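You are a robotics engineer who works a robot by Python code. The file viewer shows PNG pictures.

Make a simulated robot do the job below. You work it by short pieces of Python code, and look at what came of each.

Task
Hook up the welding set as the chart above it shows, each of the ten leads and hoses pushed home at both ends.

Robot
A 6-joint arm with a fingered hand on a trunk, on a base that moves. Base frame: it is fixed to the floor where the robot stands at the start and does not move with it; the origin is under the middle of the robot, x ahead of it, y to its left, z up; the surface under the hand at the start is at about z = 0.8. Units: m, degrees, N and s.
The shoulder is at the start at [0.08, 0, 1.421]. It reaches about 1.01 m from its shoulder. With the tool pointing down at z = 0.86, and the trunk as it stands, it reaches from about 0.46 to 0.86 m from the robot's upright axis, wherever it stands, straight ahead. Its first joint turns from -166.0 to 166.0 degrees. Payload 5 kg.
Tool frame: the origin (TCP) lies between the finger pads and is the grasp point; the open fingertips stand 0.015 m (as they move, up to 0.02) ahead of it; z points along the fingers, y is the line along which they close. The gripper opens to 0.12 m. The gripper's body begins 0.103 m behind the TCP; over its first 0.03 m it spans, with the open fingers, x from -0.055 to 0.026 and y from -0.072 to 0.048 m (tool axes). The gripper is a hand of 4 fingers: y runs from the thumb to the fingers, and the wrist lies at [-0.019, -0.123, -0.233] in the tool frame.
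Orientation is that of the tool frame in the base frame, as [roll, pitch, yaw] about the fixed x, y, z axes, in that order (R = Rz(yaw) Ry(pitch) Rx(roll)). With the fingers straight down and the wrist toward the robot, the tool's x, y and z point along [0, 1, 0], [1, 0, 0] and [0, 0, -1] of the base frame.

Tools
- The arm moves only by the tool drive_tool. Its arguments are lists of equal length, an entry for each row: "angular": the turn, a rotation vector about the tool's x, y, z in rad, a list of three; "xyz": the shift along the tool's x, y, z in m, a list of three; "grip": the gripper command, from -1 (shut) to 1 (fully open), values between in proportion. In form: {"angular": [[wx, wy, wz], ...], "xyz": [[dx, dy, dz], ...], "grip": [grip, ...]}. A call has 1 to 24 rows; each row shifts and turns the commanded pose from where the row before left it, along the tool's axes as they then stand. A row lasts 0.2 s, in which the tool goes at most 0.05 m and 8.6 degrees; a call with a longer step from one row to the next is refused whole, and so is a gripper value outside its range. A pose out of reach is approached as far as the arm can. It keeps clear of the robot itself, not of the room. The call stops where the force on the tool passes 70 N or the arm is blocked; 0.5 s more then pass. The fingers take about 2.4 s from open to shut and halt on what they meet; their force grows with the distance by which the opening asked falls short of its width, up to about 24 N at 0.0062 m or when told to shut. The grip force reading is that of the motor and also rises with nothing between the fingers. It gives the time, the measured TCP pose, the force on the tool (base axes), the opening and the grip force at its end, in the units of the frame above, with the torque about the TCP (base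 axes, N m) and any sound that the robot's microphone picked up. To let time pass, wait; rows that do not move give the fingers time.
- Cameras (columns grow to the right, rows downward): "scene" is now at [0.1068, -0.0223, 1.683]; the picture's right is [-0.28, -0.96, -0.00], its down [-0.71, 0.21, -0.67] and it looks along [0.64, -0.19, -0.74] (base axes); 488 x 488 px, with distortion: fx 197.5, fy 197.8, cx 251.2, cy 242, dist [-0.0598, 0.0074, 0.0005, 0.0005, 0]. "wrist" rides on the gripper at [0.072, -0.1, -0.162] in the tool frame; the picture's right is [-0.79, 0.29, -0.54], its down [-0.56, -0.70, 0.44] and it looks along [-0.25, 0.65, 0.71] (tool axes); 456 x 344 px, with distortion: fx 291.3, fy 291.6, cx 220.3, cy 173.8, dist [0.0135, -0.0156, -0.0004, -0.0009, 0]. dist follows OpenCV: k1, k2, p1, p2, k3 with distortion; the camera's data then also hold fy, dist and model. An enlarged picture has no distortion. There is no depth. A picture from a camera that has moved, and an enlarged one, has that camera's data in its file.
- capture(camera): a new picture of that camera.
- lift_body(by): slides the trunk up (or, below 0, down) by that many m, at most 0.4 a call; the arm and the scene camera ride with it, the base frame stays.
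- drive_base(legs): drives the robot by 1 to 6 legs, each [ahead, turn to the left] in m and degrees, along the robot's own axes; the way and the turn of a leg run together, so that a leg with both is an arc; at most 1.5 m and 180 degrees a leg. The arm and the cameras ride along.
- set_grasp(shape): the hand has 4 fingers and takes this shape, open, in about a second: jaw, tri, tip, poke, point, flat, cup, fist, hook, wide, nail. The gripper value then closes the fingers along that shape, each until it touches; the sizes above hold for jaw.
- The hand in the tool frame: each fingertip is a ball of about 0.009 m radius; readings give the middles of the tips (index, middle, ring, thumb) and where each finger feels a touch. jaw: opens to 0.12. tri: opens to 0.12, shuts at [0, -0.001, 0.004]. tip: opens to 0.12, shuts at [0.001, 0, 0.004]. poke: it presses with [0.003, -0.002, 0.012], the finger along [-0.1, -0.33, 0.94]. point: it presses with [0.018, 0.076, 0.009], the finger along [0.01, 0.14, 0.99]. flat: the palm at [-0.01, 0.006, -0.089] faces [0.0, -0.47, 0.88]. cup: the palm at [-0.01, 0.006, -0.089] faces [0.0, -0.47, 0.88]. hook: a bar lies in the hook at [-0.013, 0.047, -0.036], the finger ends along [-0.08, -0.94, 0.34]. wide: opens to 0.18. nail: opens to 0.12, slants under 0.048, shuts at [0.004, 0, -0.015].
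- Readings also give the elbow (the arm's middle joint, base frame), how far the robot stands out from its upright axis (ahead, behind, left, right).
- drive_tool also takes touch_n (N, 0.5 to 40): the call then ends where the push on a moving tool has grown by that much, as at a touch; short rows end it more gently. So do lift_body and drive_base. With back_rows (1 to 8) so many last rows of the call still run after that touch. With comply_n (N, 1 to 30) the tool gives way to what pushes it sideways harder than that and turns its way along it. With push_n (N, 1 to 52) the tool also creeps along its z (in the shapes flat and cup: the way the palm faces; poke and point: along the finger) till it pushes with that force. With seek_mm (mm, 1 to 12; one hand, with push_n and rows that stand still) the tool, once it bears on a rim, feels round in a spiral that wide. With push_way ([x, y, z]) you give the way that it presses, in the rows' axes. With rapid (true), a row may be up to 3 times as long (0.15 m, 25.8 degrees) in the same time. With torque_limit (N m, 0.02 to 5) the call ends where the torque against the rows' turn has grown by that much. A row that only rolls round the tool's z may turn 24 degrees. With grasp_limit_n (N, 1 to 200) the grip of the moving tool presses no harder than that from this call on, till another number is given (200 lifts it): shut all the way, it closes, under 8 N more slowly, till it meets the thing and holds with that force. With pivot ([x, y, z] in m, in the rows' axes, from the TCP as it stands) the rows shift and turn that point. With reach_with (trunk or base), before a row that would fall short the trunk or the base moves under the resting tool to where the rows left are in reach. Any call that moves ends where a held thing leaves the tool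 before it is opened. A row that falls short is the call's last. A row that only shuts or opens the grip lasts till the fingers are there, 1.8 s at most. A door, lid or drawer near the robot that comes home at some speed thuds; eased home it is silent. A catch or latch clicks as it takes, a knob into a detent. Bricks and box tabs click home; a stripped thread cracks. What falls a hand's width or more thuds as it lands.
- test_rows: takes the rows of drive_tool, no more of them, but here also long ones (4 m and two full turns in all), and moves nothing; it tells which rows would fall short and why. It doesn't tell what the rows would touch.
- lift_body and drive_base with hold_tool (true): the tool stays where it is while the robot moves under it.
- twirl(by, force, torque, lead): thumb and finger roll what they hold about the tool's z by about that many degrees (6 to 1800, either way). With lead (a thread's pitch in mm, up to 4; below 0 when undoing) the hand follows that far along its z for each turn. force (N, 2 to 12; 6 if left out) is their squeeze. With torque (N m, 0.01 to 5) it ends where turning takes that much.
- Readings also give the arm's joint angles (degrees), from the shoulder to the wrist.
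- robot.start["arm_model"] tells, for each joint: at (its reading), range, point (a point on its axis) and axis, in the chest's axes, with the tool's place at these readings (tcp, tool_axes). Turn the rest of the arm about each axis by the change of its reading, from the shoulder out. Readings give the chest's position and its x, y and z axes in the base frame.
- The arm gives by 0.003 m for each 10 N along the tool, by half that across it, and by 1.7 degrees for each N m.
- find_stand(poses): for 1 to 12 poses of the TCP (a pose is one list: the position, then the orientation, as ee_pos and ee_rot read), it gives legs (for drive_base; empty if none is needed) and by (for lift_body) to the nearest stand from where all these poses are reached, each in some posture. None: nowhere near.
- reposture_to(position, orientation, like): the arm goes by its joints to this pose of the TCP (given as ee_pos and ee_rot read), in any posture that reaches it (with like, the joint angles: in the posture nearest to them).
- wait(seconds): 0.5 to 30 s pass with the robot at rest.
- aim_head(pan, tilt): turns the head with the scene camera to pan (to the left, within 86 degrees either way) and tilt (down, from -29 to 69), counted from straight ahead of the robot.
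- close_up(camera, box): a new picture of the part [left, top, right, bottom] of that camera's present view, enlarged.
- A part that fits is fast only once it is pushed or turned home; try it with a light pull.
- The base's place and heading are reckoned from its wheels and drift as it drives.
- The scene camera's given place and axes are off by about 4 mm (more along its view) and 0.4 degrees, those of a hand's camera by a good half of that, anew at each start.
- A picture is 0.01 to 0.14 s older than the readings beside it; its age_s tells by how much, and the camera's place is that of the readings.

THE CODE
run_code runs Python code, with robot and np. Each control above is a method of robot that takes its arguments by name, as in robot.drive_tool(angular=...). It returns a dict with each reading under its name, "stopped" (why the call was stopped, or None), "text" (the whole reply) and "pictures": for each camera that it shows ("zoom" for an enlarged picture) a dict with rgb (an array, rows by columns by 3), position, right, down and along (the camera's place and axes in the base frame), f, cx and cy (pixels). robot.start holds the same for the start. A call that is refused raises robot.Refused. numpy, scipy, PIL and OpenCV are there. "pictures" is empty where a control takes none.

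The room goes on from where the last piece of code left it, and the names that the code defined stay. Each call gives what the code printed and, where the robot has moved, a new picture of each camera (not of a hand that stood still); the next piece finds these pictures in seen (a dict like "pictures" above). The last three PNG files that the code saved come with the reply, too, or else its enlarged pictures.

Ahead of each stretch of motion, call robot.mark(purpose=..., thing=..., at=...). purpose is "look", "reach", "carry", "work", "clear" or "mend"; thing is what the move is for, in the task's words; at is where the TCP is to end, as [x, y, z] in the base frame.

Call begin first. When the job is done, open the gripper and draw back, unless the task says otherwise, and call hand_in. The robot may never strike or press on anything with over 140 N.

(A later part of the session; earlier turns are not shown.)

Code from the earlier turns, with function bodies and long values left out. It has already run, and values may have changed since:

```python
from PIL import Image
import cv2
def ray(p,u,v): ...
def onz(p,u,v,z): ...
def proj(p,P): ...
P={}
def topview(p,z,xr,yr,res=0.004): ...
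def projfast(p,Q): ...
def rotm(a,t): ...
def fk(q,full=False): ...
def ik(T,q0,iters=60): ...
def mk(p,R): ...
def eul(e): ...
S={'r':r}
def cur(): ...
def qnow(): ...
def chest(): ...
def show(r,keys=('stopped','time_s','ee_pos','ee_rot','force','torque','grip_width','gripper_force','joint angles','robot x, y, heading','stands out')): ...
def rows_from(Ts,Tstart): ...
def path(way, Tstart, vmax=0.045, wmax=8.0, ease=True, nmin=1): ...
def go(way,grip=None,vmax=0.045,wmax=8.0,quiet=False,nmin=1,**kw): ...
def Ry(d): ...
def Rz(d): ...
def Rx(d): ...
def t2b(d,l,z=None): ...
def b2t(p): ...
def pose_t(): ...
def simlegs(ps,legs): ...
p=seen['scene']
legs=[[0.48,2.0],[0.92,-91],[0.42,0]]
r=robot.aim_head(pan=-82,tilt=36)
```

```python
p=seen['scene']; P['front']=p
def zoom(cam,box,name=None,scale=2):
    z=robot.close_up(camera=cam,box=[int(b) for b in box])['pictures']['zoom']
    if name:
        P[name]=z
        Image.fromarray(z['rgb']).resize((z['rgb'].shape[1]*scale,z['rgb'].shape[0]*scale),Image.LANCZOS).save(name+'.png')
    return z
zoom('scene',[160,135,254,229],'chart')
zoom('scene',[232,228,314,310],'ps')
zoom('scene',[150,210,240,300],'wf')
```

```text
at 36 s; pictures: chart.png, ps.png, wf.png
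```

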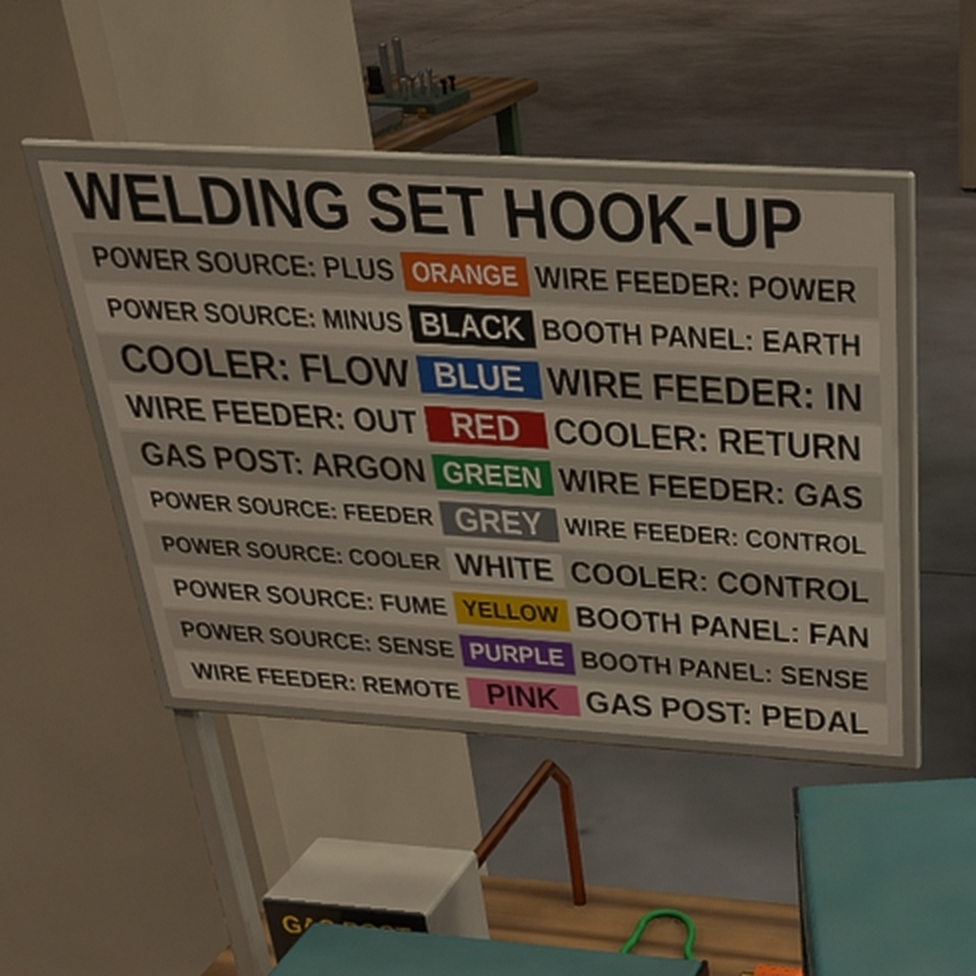

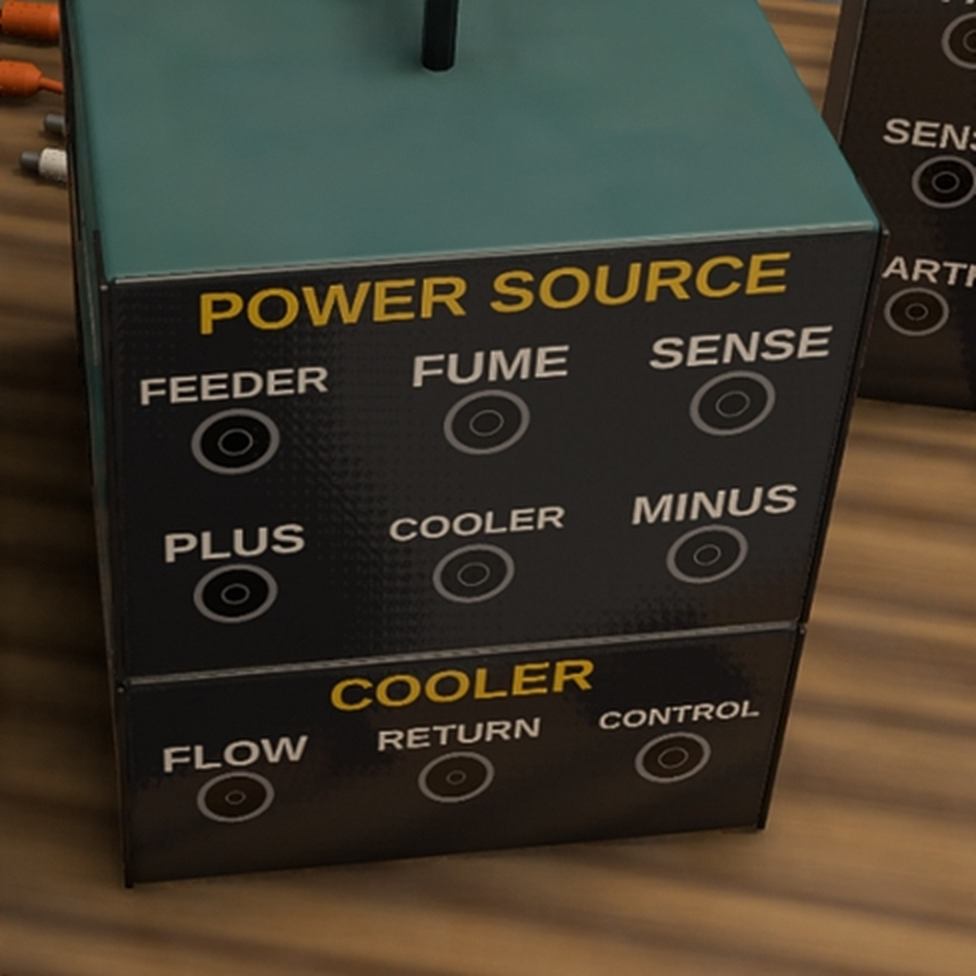

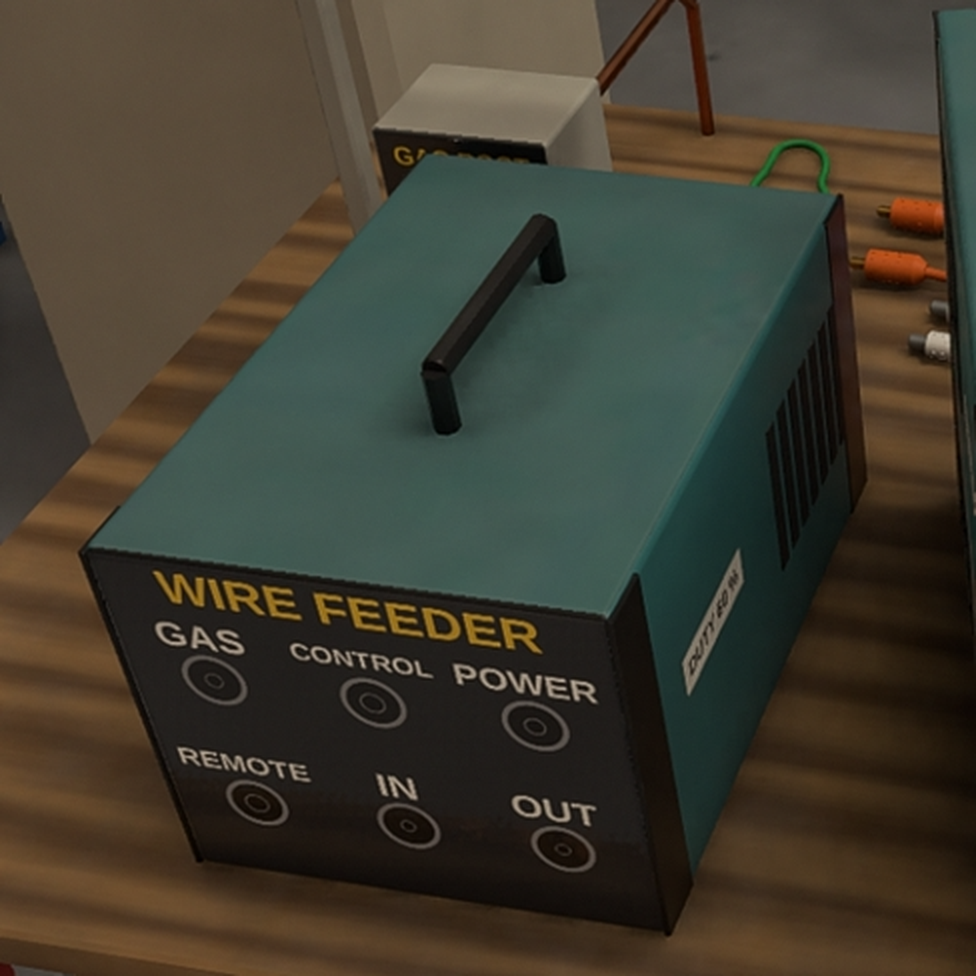

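```python
zoom('scene',[285,200,355,270],'bp')
zoom('scene',[305,240,385,320],'fl')
def tri(obs):
    A=np.zeros((3,3));b=np.zeros(3)
    for p,u,v in obs:
        o,r=ray(p,u,v); M=np.eye(3)-np.outer(r,r); A+=M; b+=M@o
    X=np.linalg.solve(A,b); 
    return X,[np.round(projfast(p,X)[0]-[u,v],1).tolist() for p,u,v in obs]
for uv in [(124,292),(398,336),(355,232)]: print('table',b2t(onz(P['front'],*uv,0.8)))
for nm,pn,uv in [('ps FL','ps',(129,887)),('ps FR','ps',(762,829)),('wf FL','wf',(199,861)),('wf FR','wf',(669,934)),('wf BR','wf',(866,485))]:
    print(nm,b2t(onz(P[pn],uv[0]/2,uv[1]/2,0.8)))
for nm,pn,uv in [('wf BR','b2',(256,297)),('ps BR','b2',(81,307)),('ps BL','b2',(224,294)),('gp front near','b1',(295,85)),('gp back near','b1',(300,148)),('gp back far','b1',(423,163)),('wf back','b1',(300,68))]:
    print(nm,b2t(onz(P[pn],uv[0],uv[1],0.8)))
```

```text
table [ 0.8256 -1.4786  0.8   ]
table [ 0.8866 -0.0008  0.8   ]
table [-0.0395  0.0406  0.8   ]
ps FL [ 0.7926 -0.7738  0.8   ]
ps FR [ 0.7181 -0.4834  0.8   ]
wf FL [ 0.7686 -1.2261  0.8   ]
wf FR [ 0.7796 -0.9568  0.8   ]
wf BR [ 0.4042 -0.9385  0.8   ]
wf BR [ 0.4657 -0.9555  0.8   ]
ps BR [ 0.3807 -0.5964  0.8   ]
ps BL [ 0.4635 -0.8881  0.8   ]
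gp front near [ 0.4371 -1.153   0.8   ]
gp back near [ 0.3533 -1.152   0.8   ]
gp back far [ 0.3539 -1.2741  0.8   ]
wf back [ 0.4622 -1.1601  0.8   ]
at 36 s; pictures: bp.png, fl.png
```

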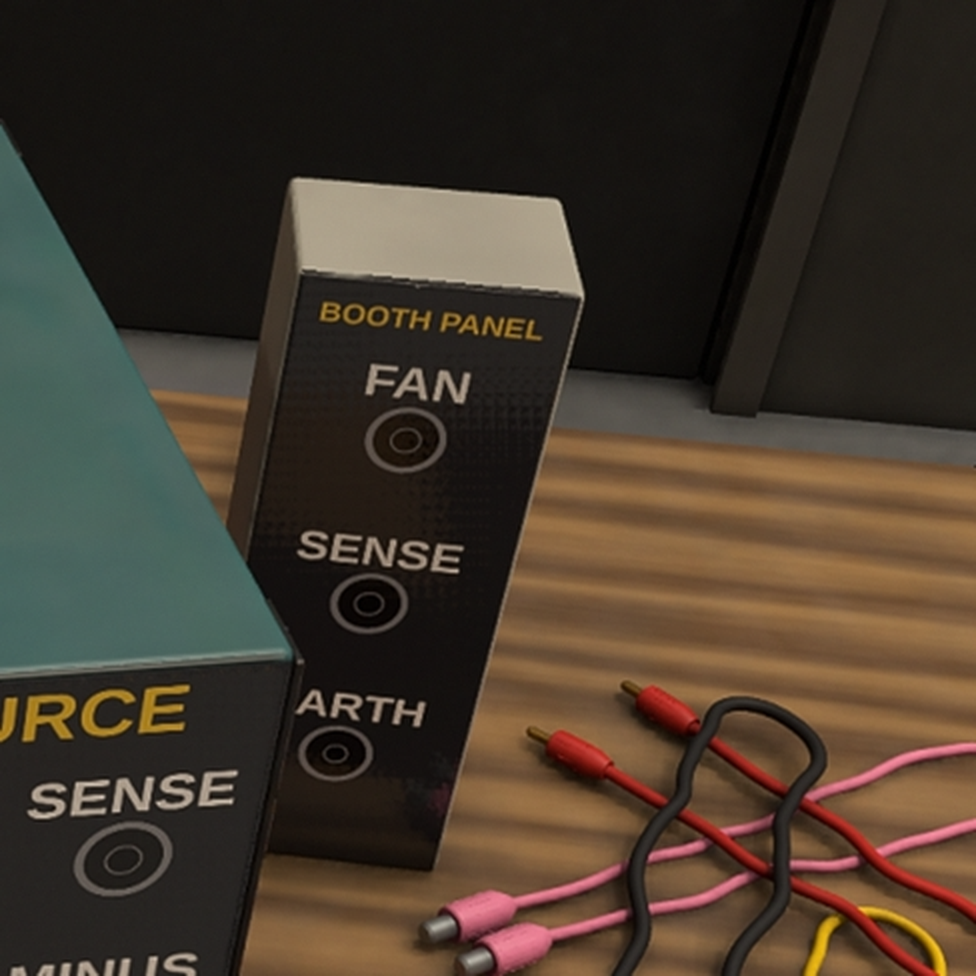

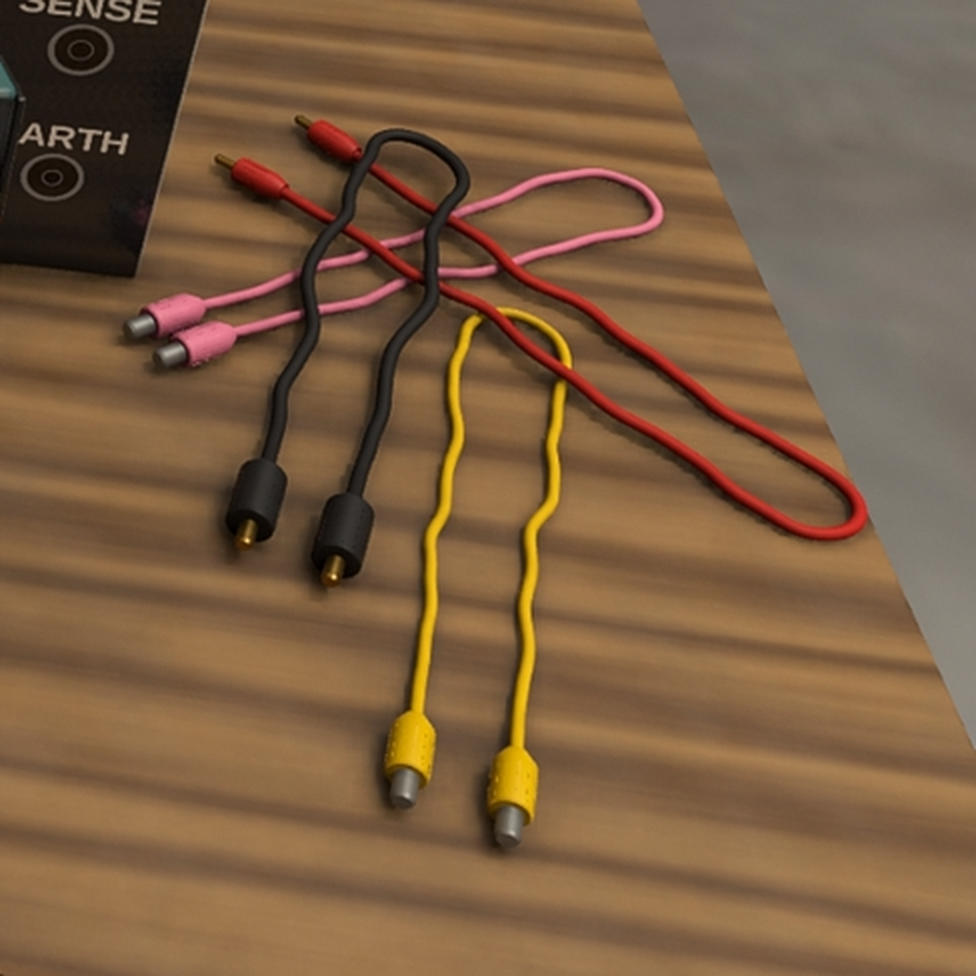

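```python
def crop(p,box,scale,name,grid=None):
    l,t,r_,b=box
    im=Image.fromarray(p['rgb']).crop(box).resize(((r_-l)*scale,(b-t)*scale),Image.BICUBIC)
    a=np.array(im)
    if grid:
        for x in range((l//grid+1)*grid,r_,grid):
            X=int((x-l+0.5)*scale); cv2.line(a,(X,0),(X,12),(255,255,0),1); cv2.putText(a,str(x),(X+2,22),0,0.4,(255,255,0),1)
        for y in range((t//grid+1)*grid,b,grid):
            Y=int((y-t+0.5)*scale); cv2.line(a,(0,Y),(12,Y),(255,255,0),1); cv2.putText(a,str(y),(14,Y+4),0,0.4,(255,255,0),1)
    Image.fromarray(a).save(name+'.png')
P['startw']=robot.start['pictures']['wrist']
for nm,obs in dict(white1=[(P['startw'],155,275),(P['l3'],134,130)],white2=[(P['startw'],123,302),(P['l3'],130,172)],
   psBL=[(P['startw'],193,170),(P['b2'],224,294)],psBR=[(P['back2w'],151,33),(P['b2'],81,307)],blue1=[(P['back2w'],18,70),(P['l2'],84,294)]).items():
    X,e=tri(obs); print(nm,b2t(X),e)
def bright(a,g=0.6): return (255*(a/255.)**g).astype(np.uint8)
q=dict(P['b2']); q['rgb']=bright(q['rgb']); crop(q,(240,160,488,408),4,'c1',20)
q=dict(P['e2']); q['rgb']=bright(q['rgb']); crop(q,(80,20,360,240),4,'c2',20)
q=dict(P['b1']); q['rgb']=bright(q['rgb']); crop(q,(200,0,488,230),4,'c3',20)
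```

```text
white1 [ 0.3183 -0.9603  0.793 ] [[1.1, 1.0], [-1.7, 0.2]]
white2 [ 0.2718 -0.9549  0.7946] [[1.1, 1.1], [-1.7, 0.1]]
psBL [ 0.4681 -0.8882  0.7963] [[-0.4, 0.5], [-0.0, -0.4]]
psBR [ 0.3812 -0.6014  0.8021] [[-2.6, -1.4], [2.3, -0.5]]
blue1 [ 0.1412 -0.5647  0.7874] [[-2.7, 0.5], [2.2, -3.4]]
at 36 s; pictures: c1.png, c2.png, c3.png
```

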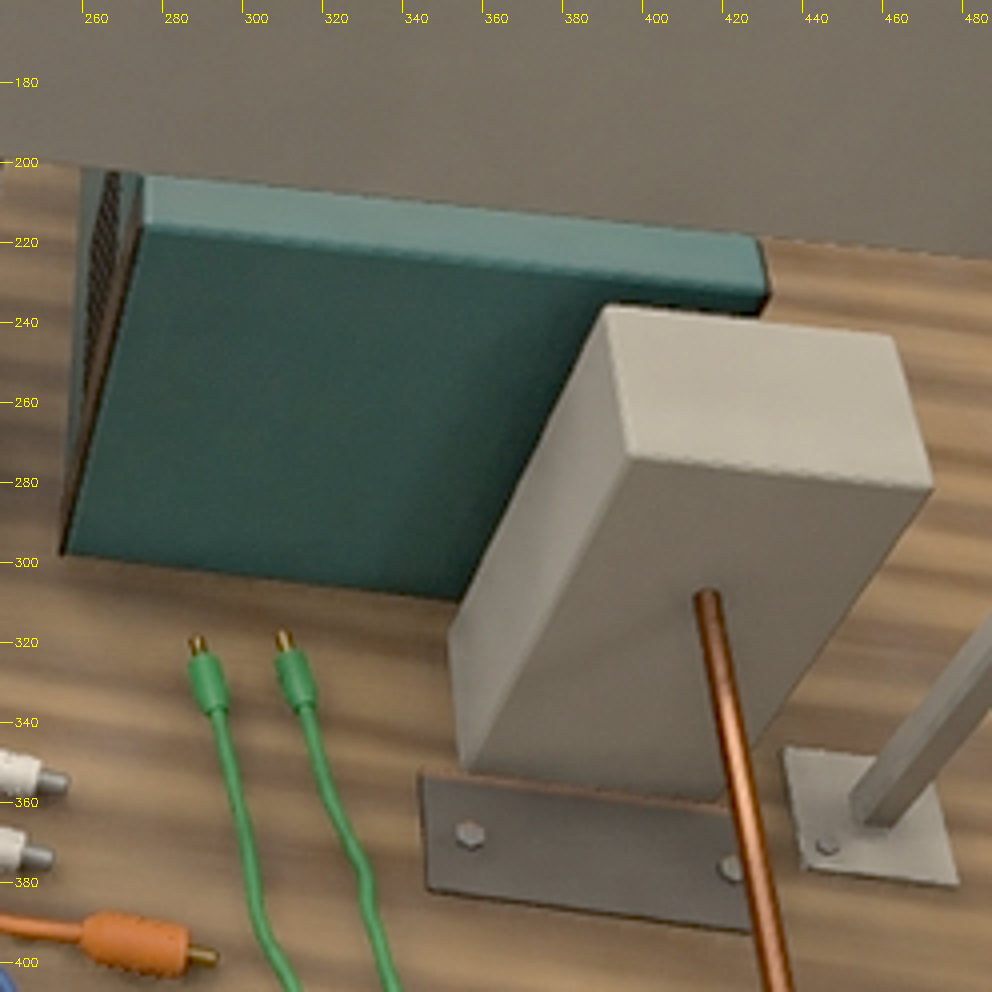

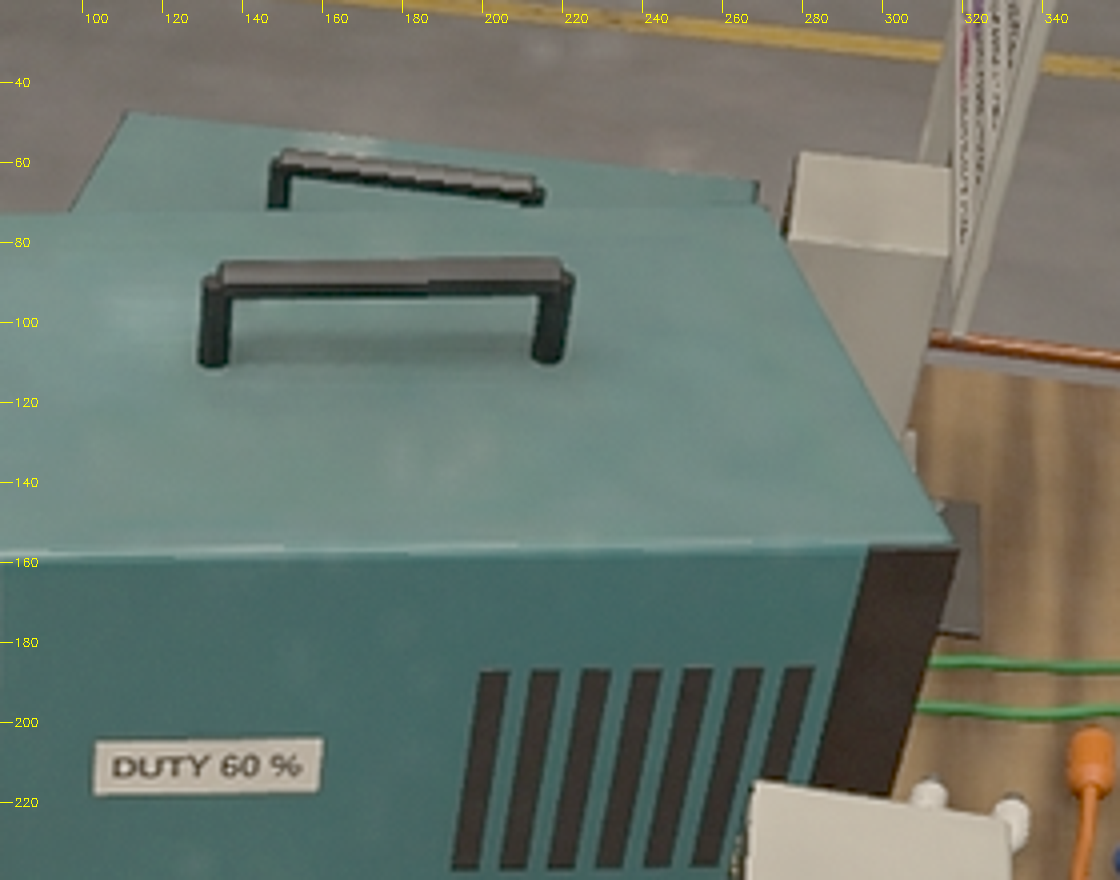

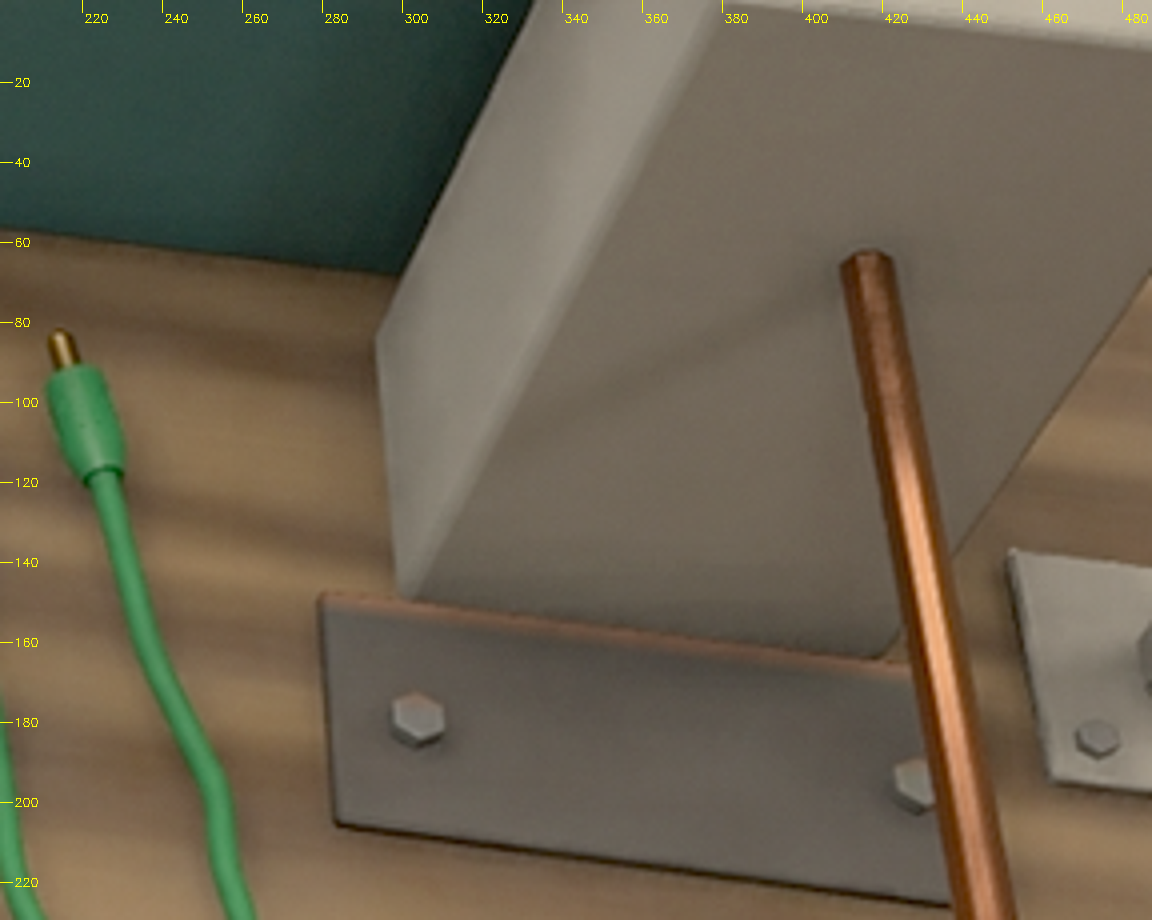

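```python
ZT=0.796
def height(p,uvb,uvt,z0=ZT):
    B=onz(p,*uvb,z0); o,r=ray(p,*uvt)
    t=((B[:2]-o[:2])@r[:2])/(r[:2]@r[:2]); return (o+t*r)[2]
hw=height(P['wf'],(669/2,934/2),(612/2,620/2)); print('wf top',hw,height(P['b2'],(255,298),(275,216)))
hg=height(P['b2'],(352,319),(391,236)); print('gp top',hg)
hp=height(P['ps'],(129/2,887/2),(106/2,284/2)); print('ps top',hp)
hb=height(P['bp'],(433/2,870/2),(584/2,294/2)); print('bp top',hb)
print('back view')
for nm,uv,z in [('wf top BR',(274,216),hw),('wf top BL',(431,234),hw),('gp top FR',(391,236),hg),('gp top FL',(462,243),hg),('gp top BR',(397,273),hg),('gp top BL',(472,281),hg),('post',(457,365),ZT)]:
    print(nm,b2t(onz(P['b2'],*uv,z)))
print('front view')
for nm,pn,uv,z in [('wf top FL','wf',(83,552),hw),('wf top FR','wf',(612,620),hw),('wf top BR','wf',(842,196),hw),('wf top BL','wf',(428,154),hw),('gp top FL','wf',(375,130),hg),('gp top FR','wf',(547,145),hg),('gp top BL','wf',(432,64),hg),('gp top BR','wf',(597,79),hg),
  ('bp top FL','bp',(302,270),hb),('bp top FR','bp',(584,294),hb),('ps top FL','ps',(106,284),hp),('ps top FR','ps',(887,231),hp)]:
    print(nm,b2t(onz(P[pn],uv[0]/2,uv[1]/2,z)))
def plen(p,pts,s=1,z=ZT+0.005):
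    X=np.array([onz(p,u/s,v/s,z) for u,v in pts]); return np.linalg.norm(np.diff(X,axis=0),axis=1).sum()
print('yellow',plen(P['e1'],[(25,160),(57,175),(105,205),(155,228),(175,246),(215,268),(265,293),(285,291),(291,270),(265,250),(215,228),(165,200),(125,182),(75,152),(44,137)]))
print('black',plen(P['e1'],[(134,148),(172,168),(215,196),(255,215),(290,240),(330,256),(380,290),(405,290),(416,270),(390,252),(340,224),(320,205),(280,194),(235,168),(190,146),(153,127)]))
print('pink',plen(P['e1'],[(251,131),(265,160),(290,215),(317,255),(322,290),(355,355),(372,393),(398,400),(413,385),(400,345),(355,280),(320,220),(298,190),(280,155),(266,126)]))
print('red',plen(P['e1'],[(390,197),(365,211),(320,238),(285,265),(225,288),(160,330),(149,355),(165,377),(210,358),(260,330),(300,310),(315,292),(345,283),(400,254),(430,241)]))
print('green',plen(P['b1'],[(174,85),(185,122),(203,215),(225,270),(228,330),(250,370),(268,428),(298,441),(315,430),(310,360),(280,295),(257,215),(250,190),(227,120),(215,83)]))
```

```text
wf top 1.0233022522186337 1.0219716216087216
gp top 1.0258443953496963
ps top 1.1548469960146703
bp top 1.1259398225786934
back view
wf top BR [ 0.4643 -0.9522  1.0233]
wf top BL [ 0.4599 -1.2225  1.0233]
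gp top FR [ 0.4408 -1.152   1.0258]
gp top FL [ 0.442  -1.2697  1.0258]
gp top BR [ 0.3523 -1.1516  1.0258]
gp top BL [ 0.3531 -1.2685  1.0258]
post [ 0.3562 -1.345   0.796 ]
front view
wf top FL [ 0.7668 -1.2269  1.0233]
wf top FR [ 0.7763 -0.9577  1.0233]
wf top BR [ 0.3975 -0.9403  1.0233]
wf top BL [ 0.3857 -1.2101  1.0233]
gp top FL [ 0.366  -1.2533  1.0258]
gp top FR [ 0.3685 -1.138   1.0258]
gp top BL [ 0.277  -1.252   1.0258]
gp top BR [ 0.2814 -1.1352  1.0258]
bp top FL [ 0.3936 -0.4511  1.1259]
bp top FR [ 0.3978 -0.3336  1.1259]
ps top FL [ 0.7896 -0.774   1.1548]
ps top FR [ 0.7155 -0.4833  1.1548]
yellow 0.7872234009338535
black 0.807079264678076
pink 0.7904246436707065
red 0.7939998918840915
green 0.8033323990936815
at 36 s; pictures: none, as the robot has not moved
```

```python
robot.mark(purpose='reach',thing='pinch shape for the plugs',at=S['r']['ee_pos'])
r=robot.set_grasp(shape='tip'); S['r']=r
print(r['text'])
z=zoom('scene',[60,380,180,488],'hand')
```

```text
time_s: 36.4
ee_pos: [1.6827, -0.7388, 0.9806]
ee_rot: [-179.9, 0.2, -29.3]
force: [1.3, -0.2, -0.2]
torque: [0.01, 0.02, -0.03]
grip_width: 0.1157
gripper_force: 0.1
shape: tip
fingertips: [[-0.0002, 0.0645, 0.0057], [-0.0118, -0.0031, -0.0504], [-0.0328, -0.0081, -0.0634], [0.0006, -0.0699, 0.0017]]
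joint angles: [29.7, -9.2, 0.0, 141.7, 11.5, -97.1, -14.5]
elbow: [1.9364, -0.4365, 1.0119]
trunk travel left (down, up): [-0.7, 0.14]
robot x, y, heading: [1.9401, -0.3852, -108.8]
stands out: [0.497, 0.296, 0.338, 0.338]
chest position: [1.9405, -0.3823, 1.4221]
chest axes: [[-0.3262, -0.9453, 0.0], [0.9453, -0.3262, 0.0], [0.0, 0.0001, 1.0]]
head pan, tilt: [-81.9, 36.1]
at 36 s; pictures: scene, wrist, hand.png
```

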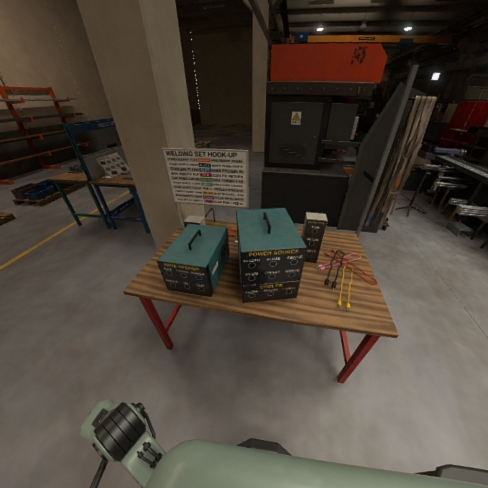

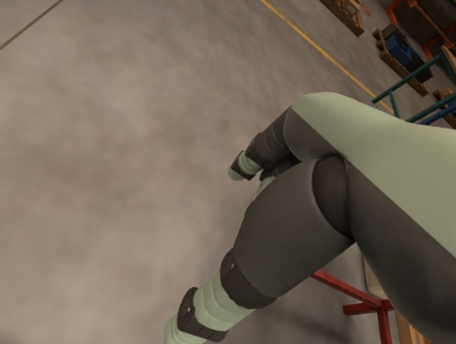

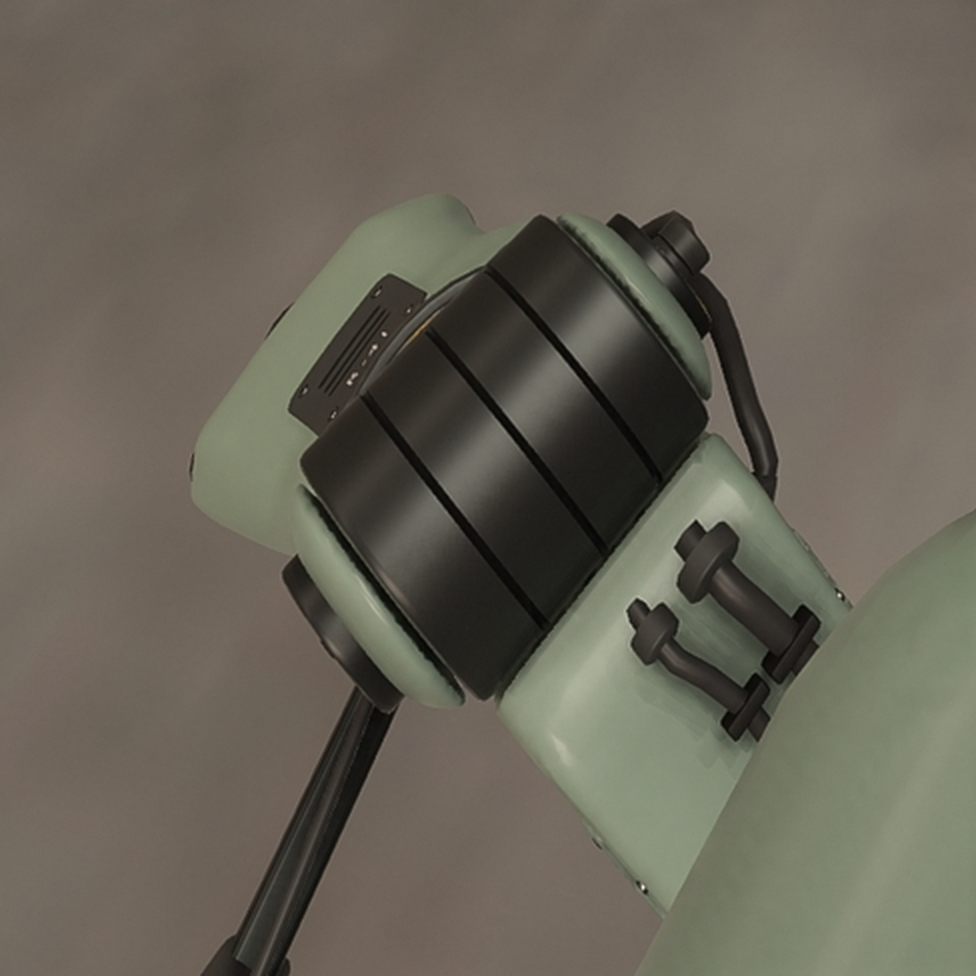

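```python
def fit2d(A,B):
    A=np.array(A)[:,:2];B=np.array(B)[:,:2];a=A.mean(0);b=B.mean(0);H=(A-a).T@(B-b)
    t=np.degrees(np.arctan2(H[0,1]-H[1,0],H[0,0]+H[1,1])); R=Rz(t); T=mk(np.r_[b-R[:2,:2]@a,0],R)
    return T,(A@R[:2,:2].T+T[:2,3]-B)
Wb=[(0.4643,-0.9522),(0.4599,-1.2225),(0.4408,-1.152),(0.442,-1.2697),(0.3523,-1.1516),(0.3531,-1.2685),(0,0),(0.88,0),(0.88,-1.486)]
Fr=[(0.3975,-0.9403),(0.3857,-1.2101),(0.3685,-1.138),(0.366,-1.2533),(0.2814,-1.1352),(0.277,-1.252),(-0.0395,0.0406),(0.8866,0),(0.8256,-1.4786)]
WB,res=fit2d([t2b(*f) for f in Fr],Wb); print(res)
def tf(T,X): X=np.array(X,float); return X@T[:3,:3].T+T[:3,3]
def toW(X): return tf(S['WB'],X)
def toB(X): return tf(np.linalg.inv(S['WB']),X)
S['WB']=WB
def yawof(T): return np.degrees(np.arctan2(T[1,0],T[0,0]))
def poseW():
    x,y,h=S['r']['robot x, y, heading']; return np.r_[toW([x,y,0])[:2],(h+yawof(S['WB'])+180)%360-180]
print('robot',poseW())
C={}
for nm,pn,uv,z in [('wf FL','wf',(83,552),hw),('wf FR','wf',(612,620),hw),('wf BR','wf',(842,196),hw),('gp FL','wf',(375,130),hg),('gp FR','wf',(547,145),hg),
  ('bp FL','bp',(302,270),hb),('bp FR','bp',(584,294),hb),('bp BR','bp',(558,199),hb),('ps FL','ps',(106,284),hp),('ps FR','ps',(887,231),hp)]:
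    C[nm]=toW(onz(P[pn],uv[0]/2,uv[1]/2,z)); print(nm,C[nm])
def onplane(p,u,v,P0,n):
    o,r=ray(p,u,v); return o+r*((P0-o)@n)/(r@n)
SOCKPX={'ps':dict(FEEDER=(235,440),FUME=(486,422),SENSE=(732,403),PLUS=(235,593),COOLER=(473,573),MINUS=(707,554),FLOW=(235,797),RETURN=(456,777),CONTROL=(673,757)),
 'wf':dict(GAS=(214,680),CONTROL=(373,703),POWER=(535,726),REMOTE=(257,802),IN=(409,826),OUT=(563,849)),
 'bp':dict(FAN=(405,440),SENSE=(369,603),EARTH=(335,753))}
for u in SOCKPX:
    L,R_=toB(C[u+' FL']),toB(C[u+' FR']); e=(R_-L); w=np.linalg.norm(e); e/=w; n=np.cross(e,[0,0,1])
    print(u,'width',w,'normal W',np.degrees(np.arctan2(*(WB[:3,:3]@n)[[1,0]])))
    for k,uv in SOCKPX[u].items():
        X=onplane(P[u],uv[0]/2,uv[1]/2,L,n); print('  ',k,toW(X),'local',round((X-(L+R_)/2)@e,4),round(X[2]-ZT,4))
def graspR(yaw,th=45,roll=0,pitch=0):
    # plug axis along heading yaw; hand leans back by th; roll about the plug axis
    c,s=np.cos(np.radians(th)),np.sin(np.radians(th))
    R0=np.array([[c,0,s],[0,-1,0],[s,0,-c]]).T
    return Rz(yaw)@Ry(-pitch)@Rx(roll)@R0
for zc in (1.42,1.56):
  print('shoulder',zc)
  for rad in (0.5,0.6,0.7,0.8,0.9):
    row=[]
    for yaw in range(-180,180,30):
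        T=mk([rad,0,0.81-zc],graspR(yaw)); best=None
        for q6 in (-120,0,120):
            q,e=ik(T,[0,20,80,0,-70,q6],40)
            if e<1e-3: best=q;break
        row.append('%4d:%s'%(yaw,'  --- ' if best is None else '%4d%s'%(best[4],' ')+' '))
    print(rad,' '.join(row))
```

```text
[[-0.0082 -0.0039]
 [-0.0051 -0.0037]
 [-0.006  -0.0028]
 [-0.0052 -0.0004]
 [-0.0046 -0.0038]
 [-0.0052 -0.0038]
 [-0.0188  0.007 ]
 [ 0.0282  0.0026]
 [ 0.0249  0.0087]]
robot [  1.5835  -0.5658 -87.4642]
wf FL [ 0.8363 -1.2281  1.0233]
wf FR [ 0.8353 -0.9587  1.0233]
wf BR [ 0.4561 -0.9561  1.0233]
gp FL [ 0.4369 -1.2701  1.0258]
gp FR [ 0.4348 -1.1547  1.0258]
bp FL [ 0.4331 -0.4675  1.1259]
bp FR [ 0.4327 -0.3499  1.1259]
bp BR [ 0.3454 -0.3504  1.1259]
ps FL [ 0.8414 -0.7747  1.1548]
ps FR [ 0.756  -0.4871  1.1548]
ps width 0.3000250154374857 normal W 16.54269358854316
   FEEDER [ 0.8276 -0.7282  1.0714] local -0.1015 0.2754
   FUME [ 0.7989 -0.6315  1.0711] local -0.0007 0.2751
   SENSE [ 0.7703 -0.535   1.0715] local 0.1 0.2755
   PLUS [ 0.8276 -0.728   0.985 ] local -0.1013 0.189
   COOLER [ 0.7989 -0.6314  0.9856] local -0.0006 0.1896
   MINUS [ 0.7702 -0.5347  0.9858] local 0.1003 0.1898
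   FLOW [ 0.8275 -0.7278  0.8537] local -0.1011 0.0577
   RETURN [ 0.7988 -0.631   0.8542] local -0.0001 0.0582
   CONTROL [ 0.7701 -0.5344  0.8549] local 0.1006 0.0589
wf width 0.2693681451208399 normal W 0.21930694747291582
   GAS [ 0.8362 -1.1804  0.945 ] local -0.087 0.149
   CONTROL [ 0.8358 -1.095   0.944 ] local -0.0017 0.148
   POWER [ 0.8355 -1.0099  0.9434] local 0.0835 0.1474
   REMOTE [ 0.8362 -1.18    0.8548] local -0.0866 0.0588
   IN [ 0.8358 -1.0946  0.8532] local -0.0012 0.0572
   OUT [ 0.8355 -1.0097  0.8527] local 0.0837 0.0567
bp width 0.11757661880852091 normal W 0.18815493596841384
   FAN [ 0.4329 -0.4092  1.0449] local -0.0005 0.2489
   SENSE [ 0.4329 -0.4088  0.9541] local -0.0001 0.1581
   EARTH [ 0.4329 -0.4088  0.8631] local -0.0002 0.0671
shoulder 1.42
0.5 -180:  ---  -150:  ---  -120:  ---   -90:  ---   -60:  ---   -30:-103      0: -75     30: -35     60: -45     90: -75    120: -96    150:-108  
0.6 -180:  ---  -150:  ---  -120:  ---   -90:  ---   -60:-106    -30: -96      0: -69     30: -37     60: -42     90: -69    120: -87    150:  --- 
0.7 -180:  ---  -150:  ---  -120:  ---   -90:  ---   -60:  ---   -30: -86      0: -64     30: -36     60: -38     90: -61    120:  ---   150:  --- 
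0.8 -180:  ---  -150:  ---  -120:  ---   -90:  ---   -60:  ---   -30:  ---     0: -56     30: -31     60: -31     90:  ---   120:  ---   150:  --- 
0.9 -180:  ---  -150:  ---  -120:  ---   -90:  ---   -60:  ---   -30:  ---     0:  ---    30:  ---    60:  ---    90:  ---   120:  ---   150:  --- 
shoulder 1.56
0.5 -180:  ---  -150:  ---  -120:  ---   -90:  ---   -60:  ---   -30:  ---     0: -62     30: -19     60: -31     90: -62    120:  ---   150:  --- 
0.6 -180:  ---  -150:  ---  -120:  ---   -90:  ---   -60:  ---   -30:  ---     0: -55     30: -18     60: -25     90: -53    120:  ---   150:  --- 
0.7 -180:  ---  -150:  ---  -120:  ---   -90:  ---   -60:  ---   -30:  ---     0:  ---    30: -16     60: -20     90:  ---   120:  ---   150:  --- 
0.8 -180:  ---  -150:  ---  -120:  ---   -90:  ---   -60:  ---   -30:  ---     0:  ---    30:  ---    60:  ---    90:  ---   120:  ---   150:  --- 
0.9 -180:  ---  -150:  ---  -120:  ---   -90:  ---   -60:  ---   -30:  ---     0:  ---    30:  ---    60:  ---    90:  ---   120:  ---   150:  ---
at 36 s; pictures: none, as the robot has not moved
```

```python
z=zoom('scene',[200,400,488,488],'base')
z=zoom('scene',[318,262,358,302],'bk')
p=P['front']
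for nm,uv in [('chart TL',(23,141)),('TR',(915,172)),('BL',(167,708)),('BR',(921,768))]:
    print(nm,toW(onplane(P['chart'],uv[0]/2,uv[1]/2,toB([0.375,-1,1]),toB([1.375,-1,1])-toB([0.375,-1,1]))))
for nm,a,b,zz in [('black1',(262,462),(243,548),0.014),('black2',(352,497),(330,585),0.014),('yel1',(415,712),(402,800),.011),('yel2',(518,748),(507,838),.011),('red1',(287,190),(216,158),.009),('red2',(362,156),(296,120),.009),('pink1',(205,305),(130,328),.011),('pink2',(237,332),(160,358),.011)]:
    A=toW(onz(P['fl'],a[0]/2,a[1]/2,ZT+zz));B=toW(onz(P['fl'],b[0]/2,b[1]/2,ZT+zz)); print(nm,A,B,np.linalg.norm(B-A).round(4),np.degrees(np.arctan2(*(B-A)[[1,0]])).round(1))
for nm,uv in [('legFL',(170,350)),('legFR',(341,383))]: print(nm,toW(onz(p,*uv,0)))
```

```text
chart TL [ 0.375  -1.3492  1.4801]
TR [ 0.375  -0.8308  1.4817]
BL [ 0.375  -1.3477  1.1313]
BR [ 0.375  -0.8302  1.133 ]
black1 [ 0.5869 -0.3003  0.81  ] [ 0.6498 -0.3173  0.81  ] 0.0652 -15.2
black2 [ 0.604  -0.2575  0.81  ] [ 0.6669 -0.2776  0.81  ] 0.066 -17.7
yel1 [ 0.7368 -0.2487  0.807 ] [ 0.7886 -0.2633  0.807 ] 0.0538 -15.8
yel2 [ 0.7494 -0.2053  0.807 ] [ 0.8009 -0.2206  0.807 ] 0.0538 -16.5
red1 [ 0.3461 -0.2547  0.805 ] [ 0.3219 -0.2938  0.805 ] 0.046 -121.8
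red2 [ 0.3036 -0.2044  0.805 ] [ 0.2733 -0.2396  0.805 ] 0.0465 -130.7
pink1 [ 0.4635 -0.3157  0.807 ] [ 0.4909 -0.3594  0.807 ] 0.0516 -58.0
pink2 [ 0.4834 -0.3003  0.807 ] [ 0.5127 -0.345   0.807 ] 0.0535 -56.7
legFL [ 0.8542 -1.428   0.    ]
legFR [ 0.8529 -0.0383  0.    ]
at 36 s; pictures: base.png, bk.png
```

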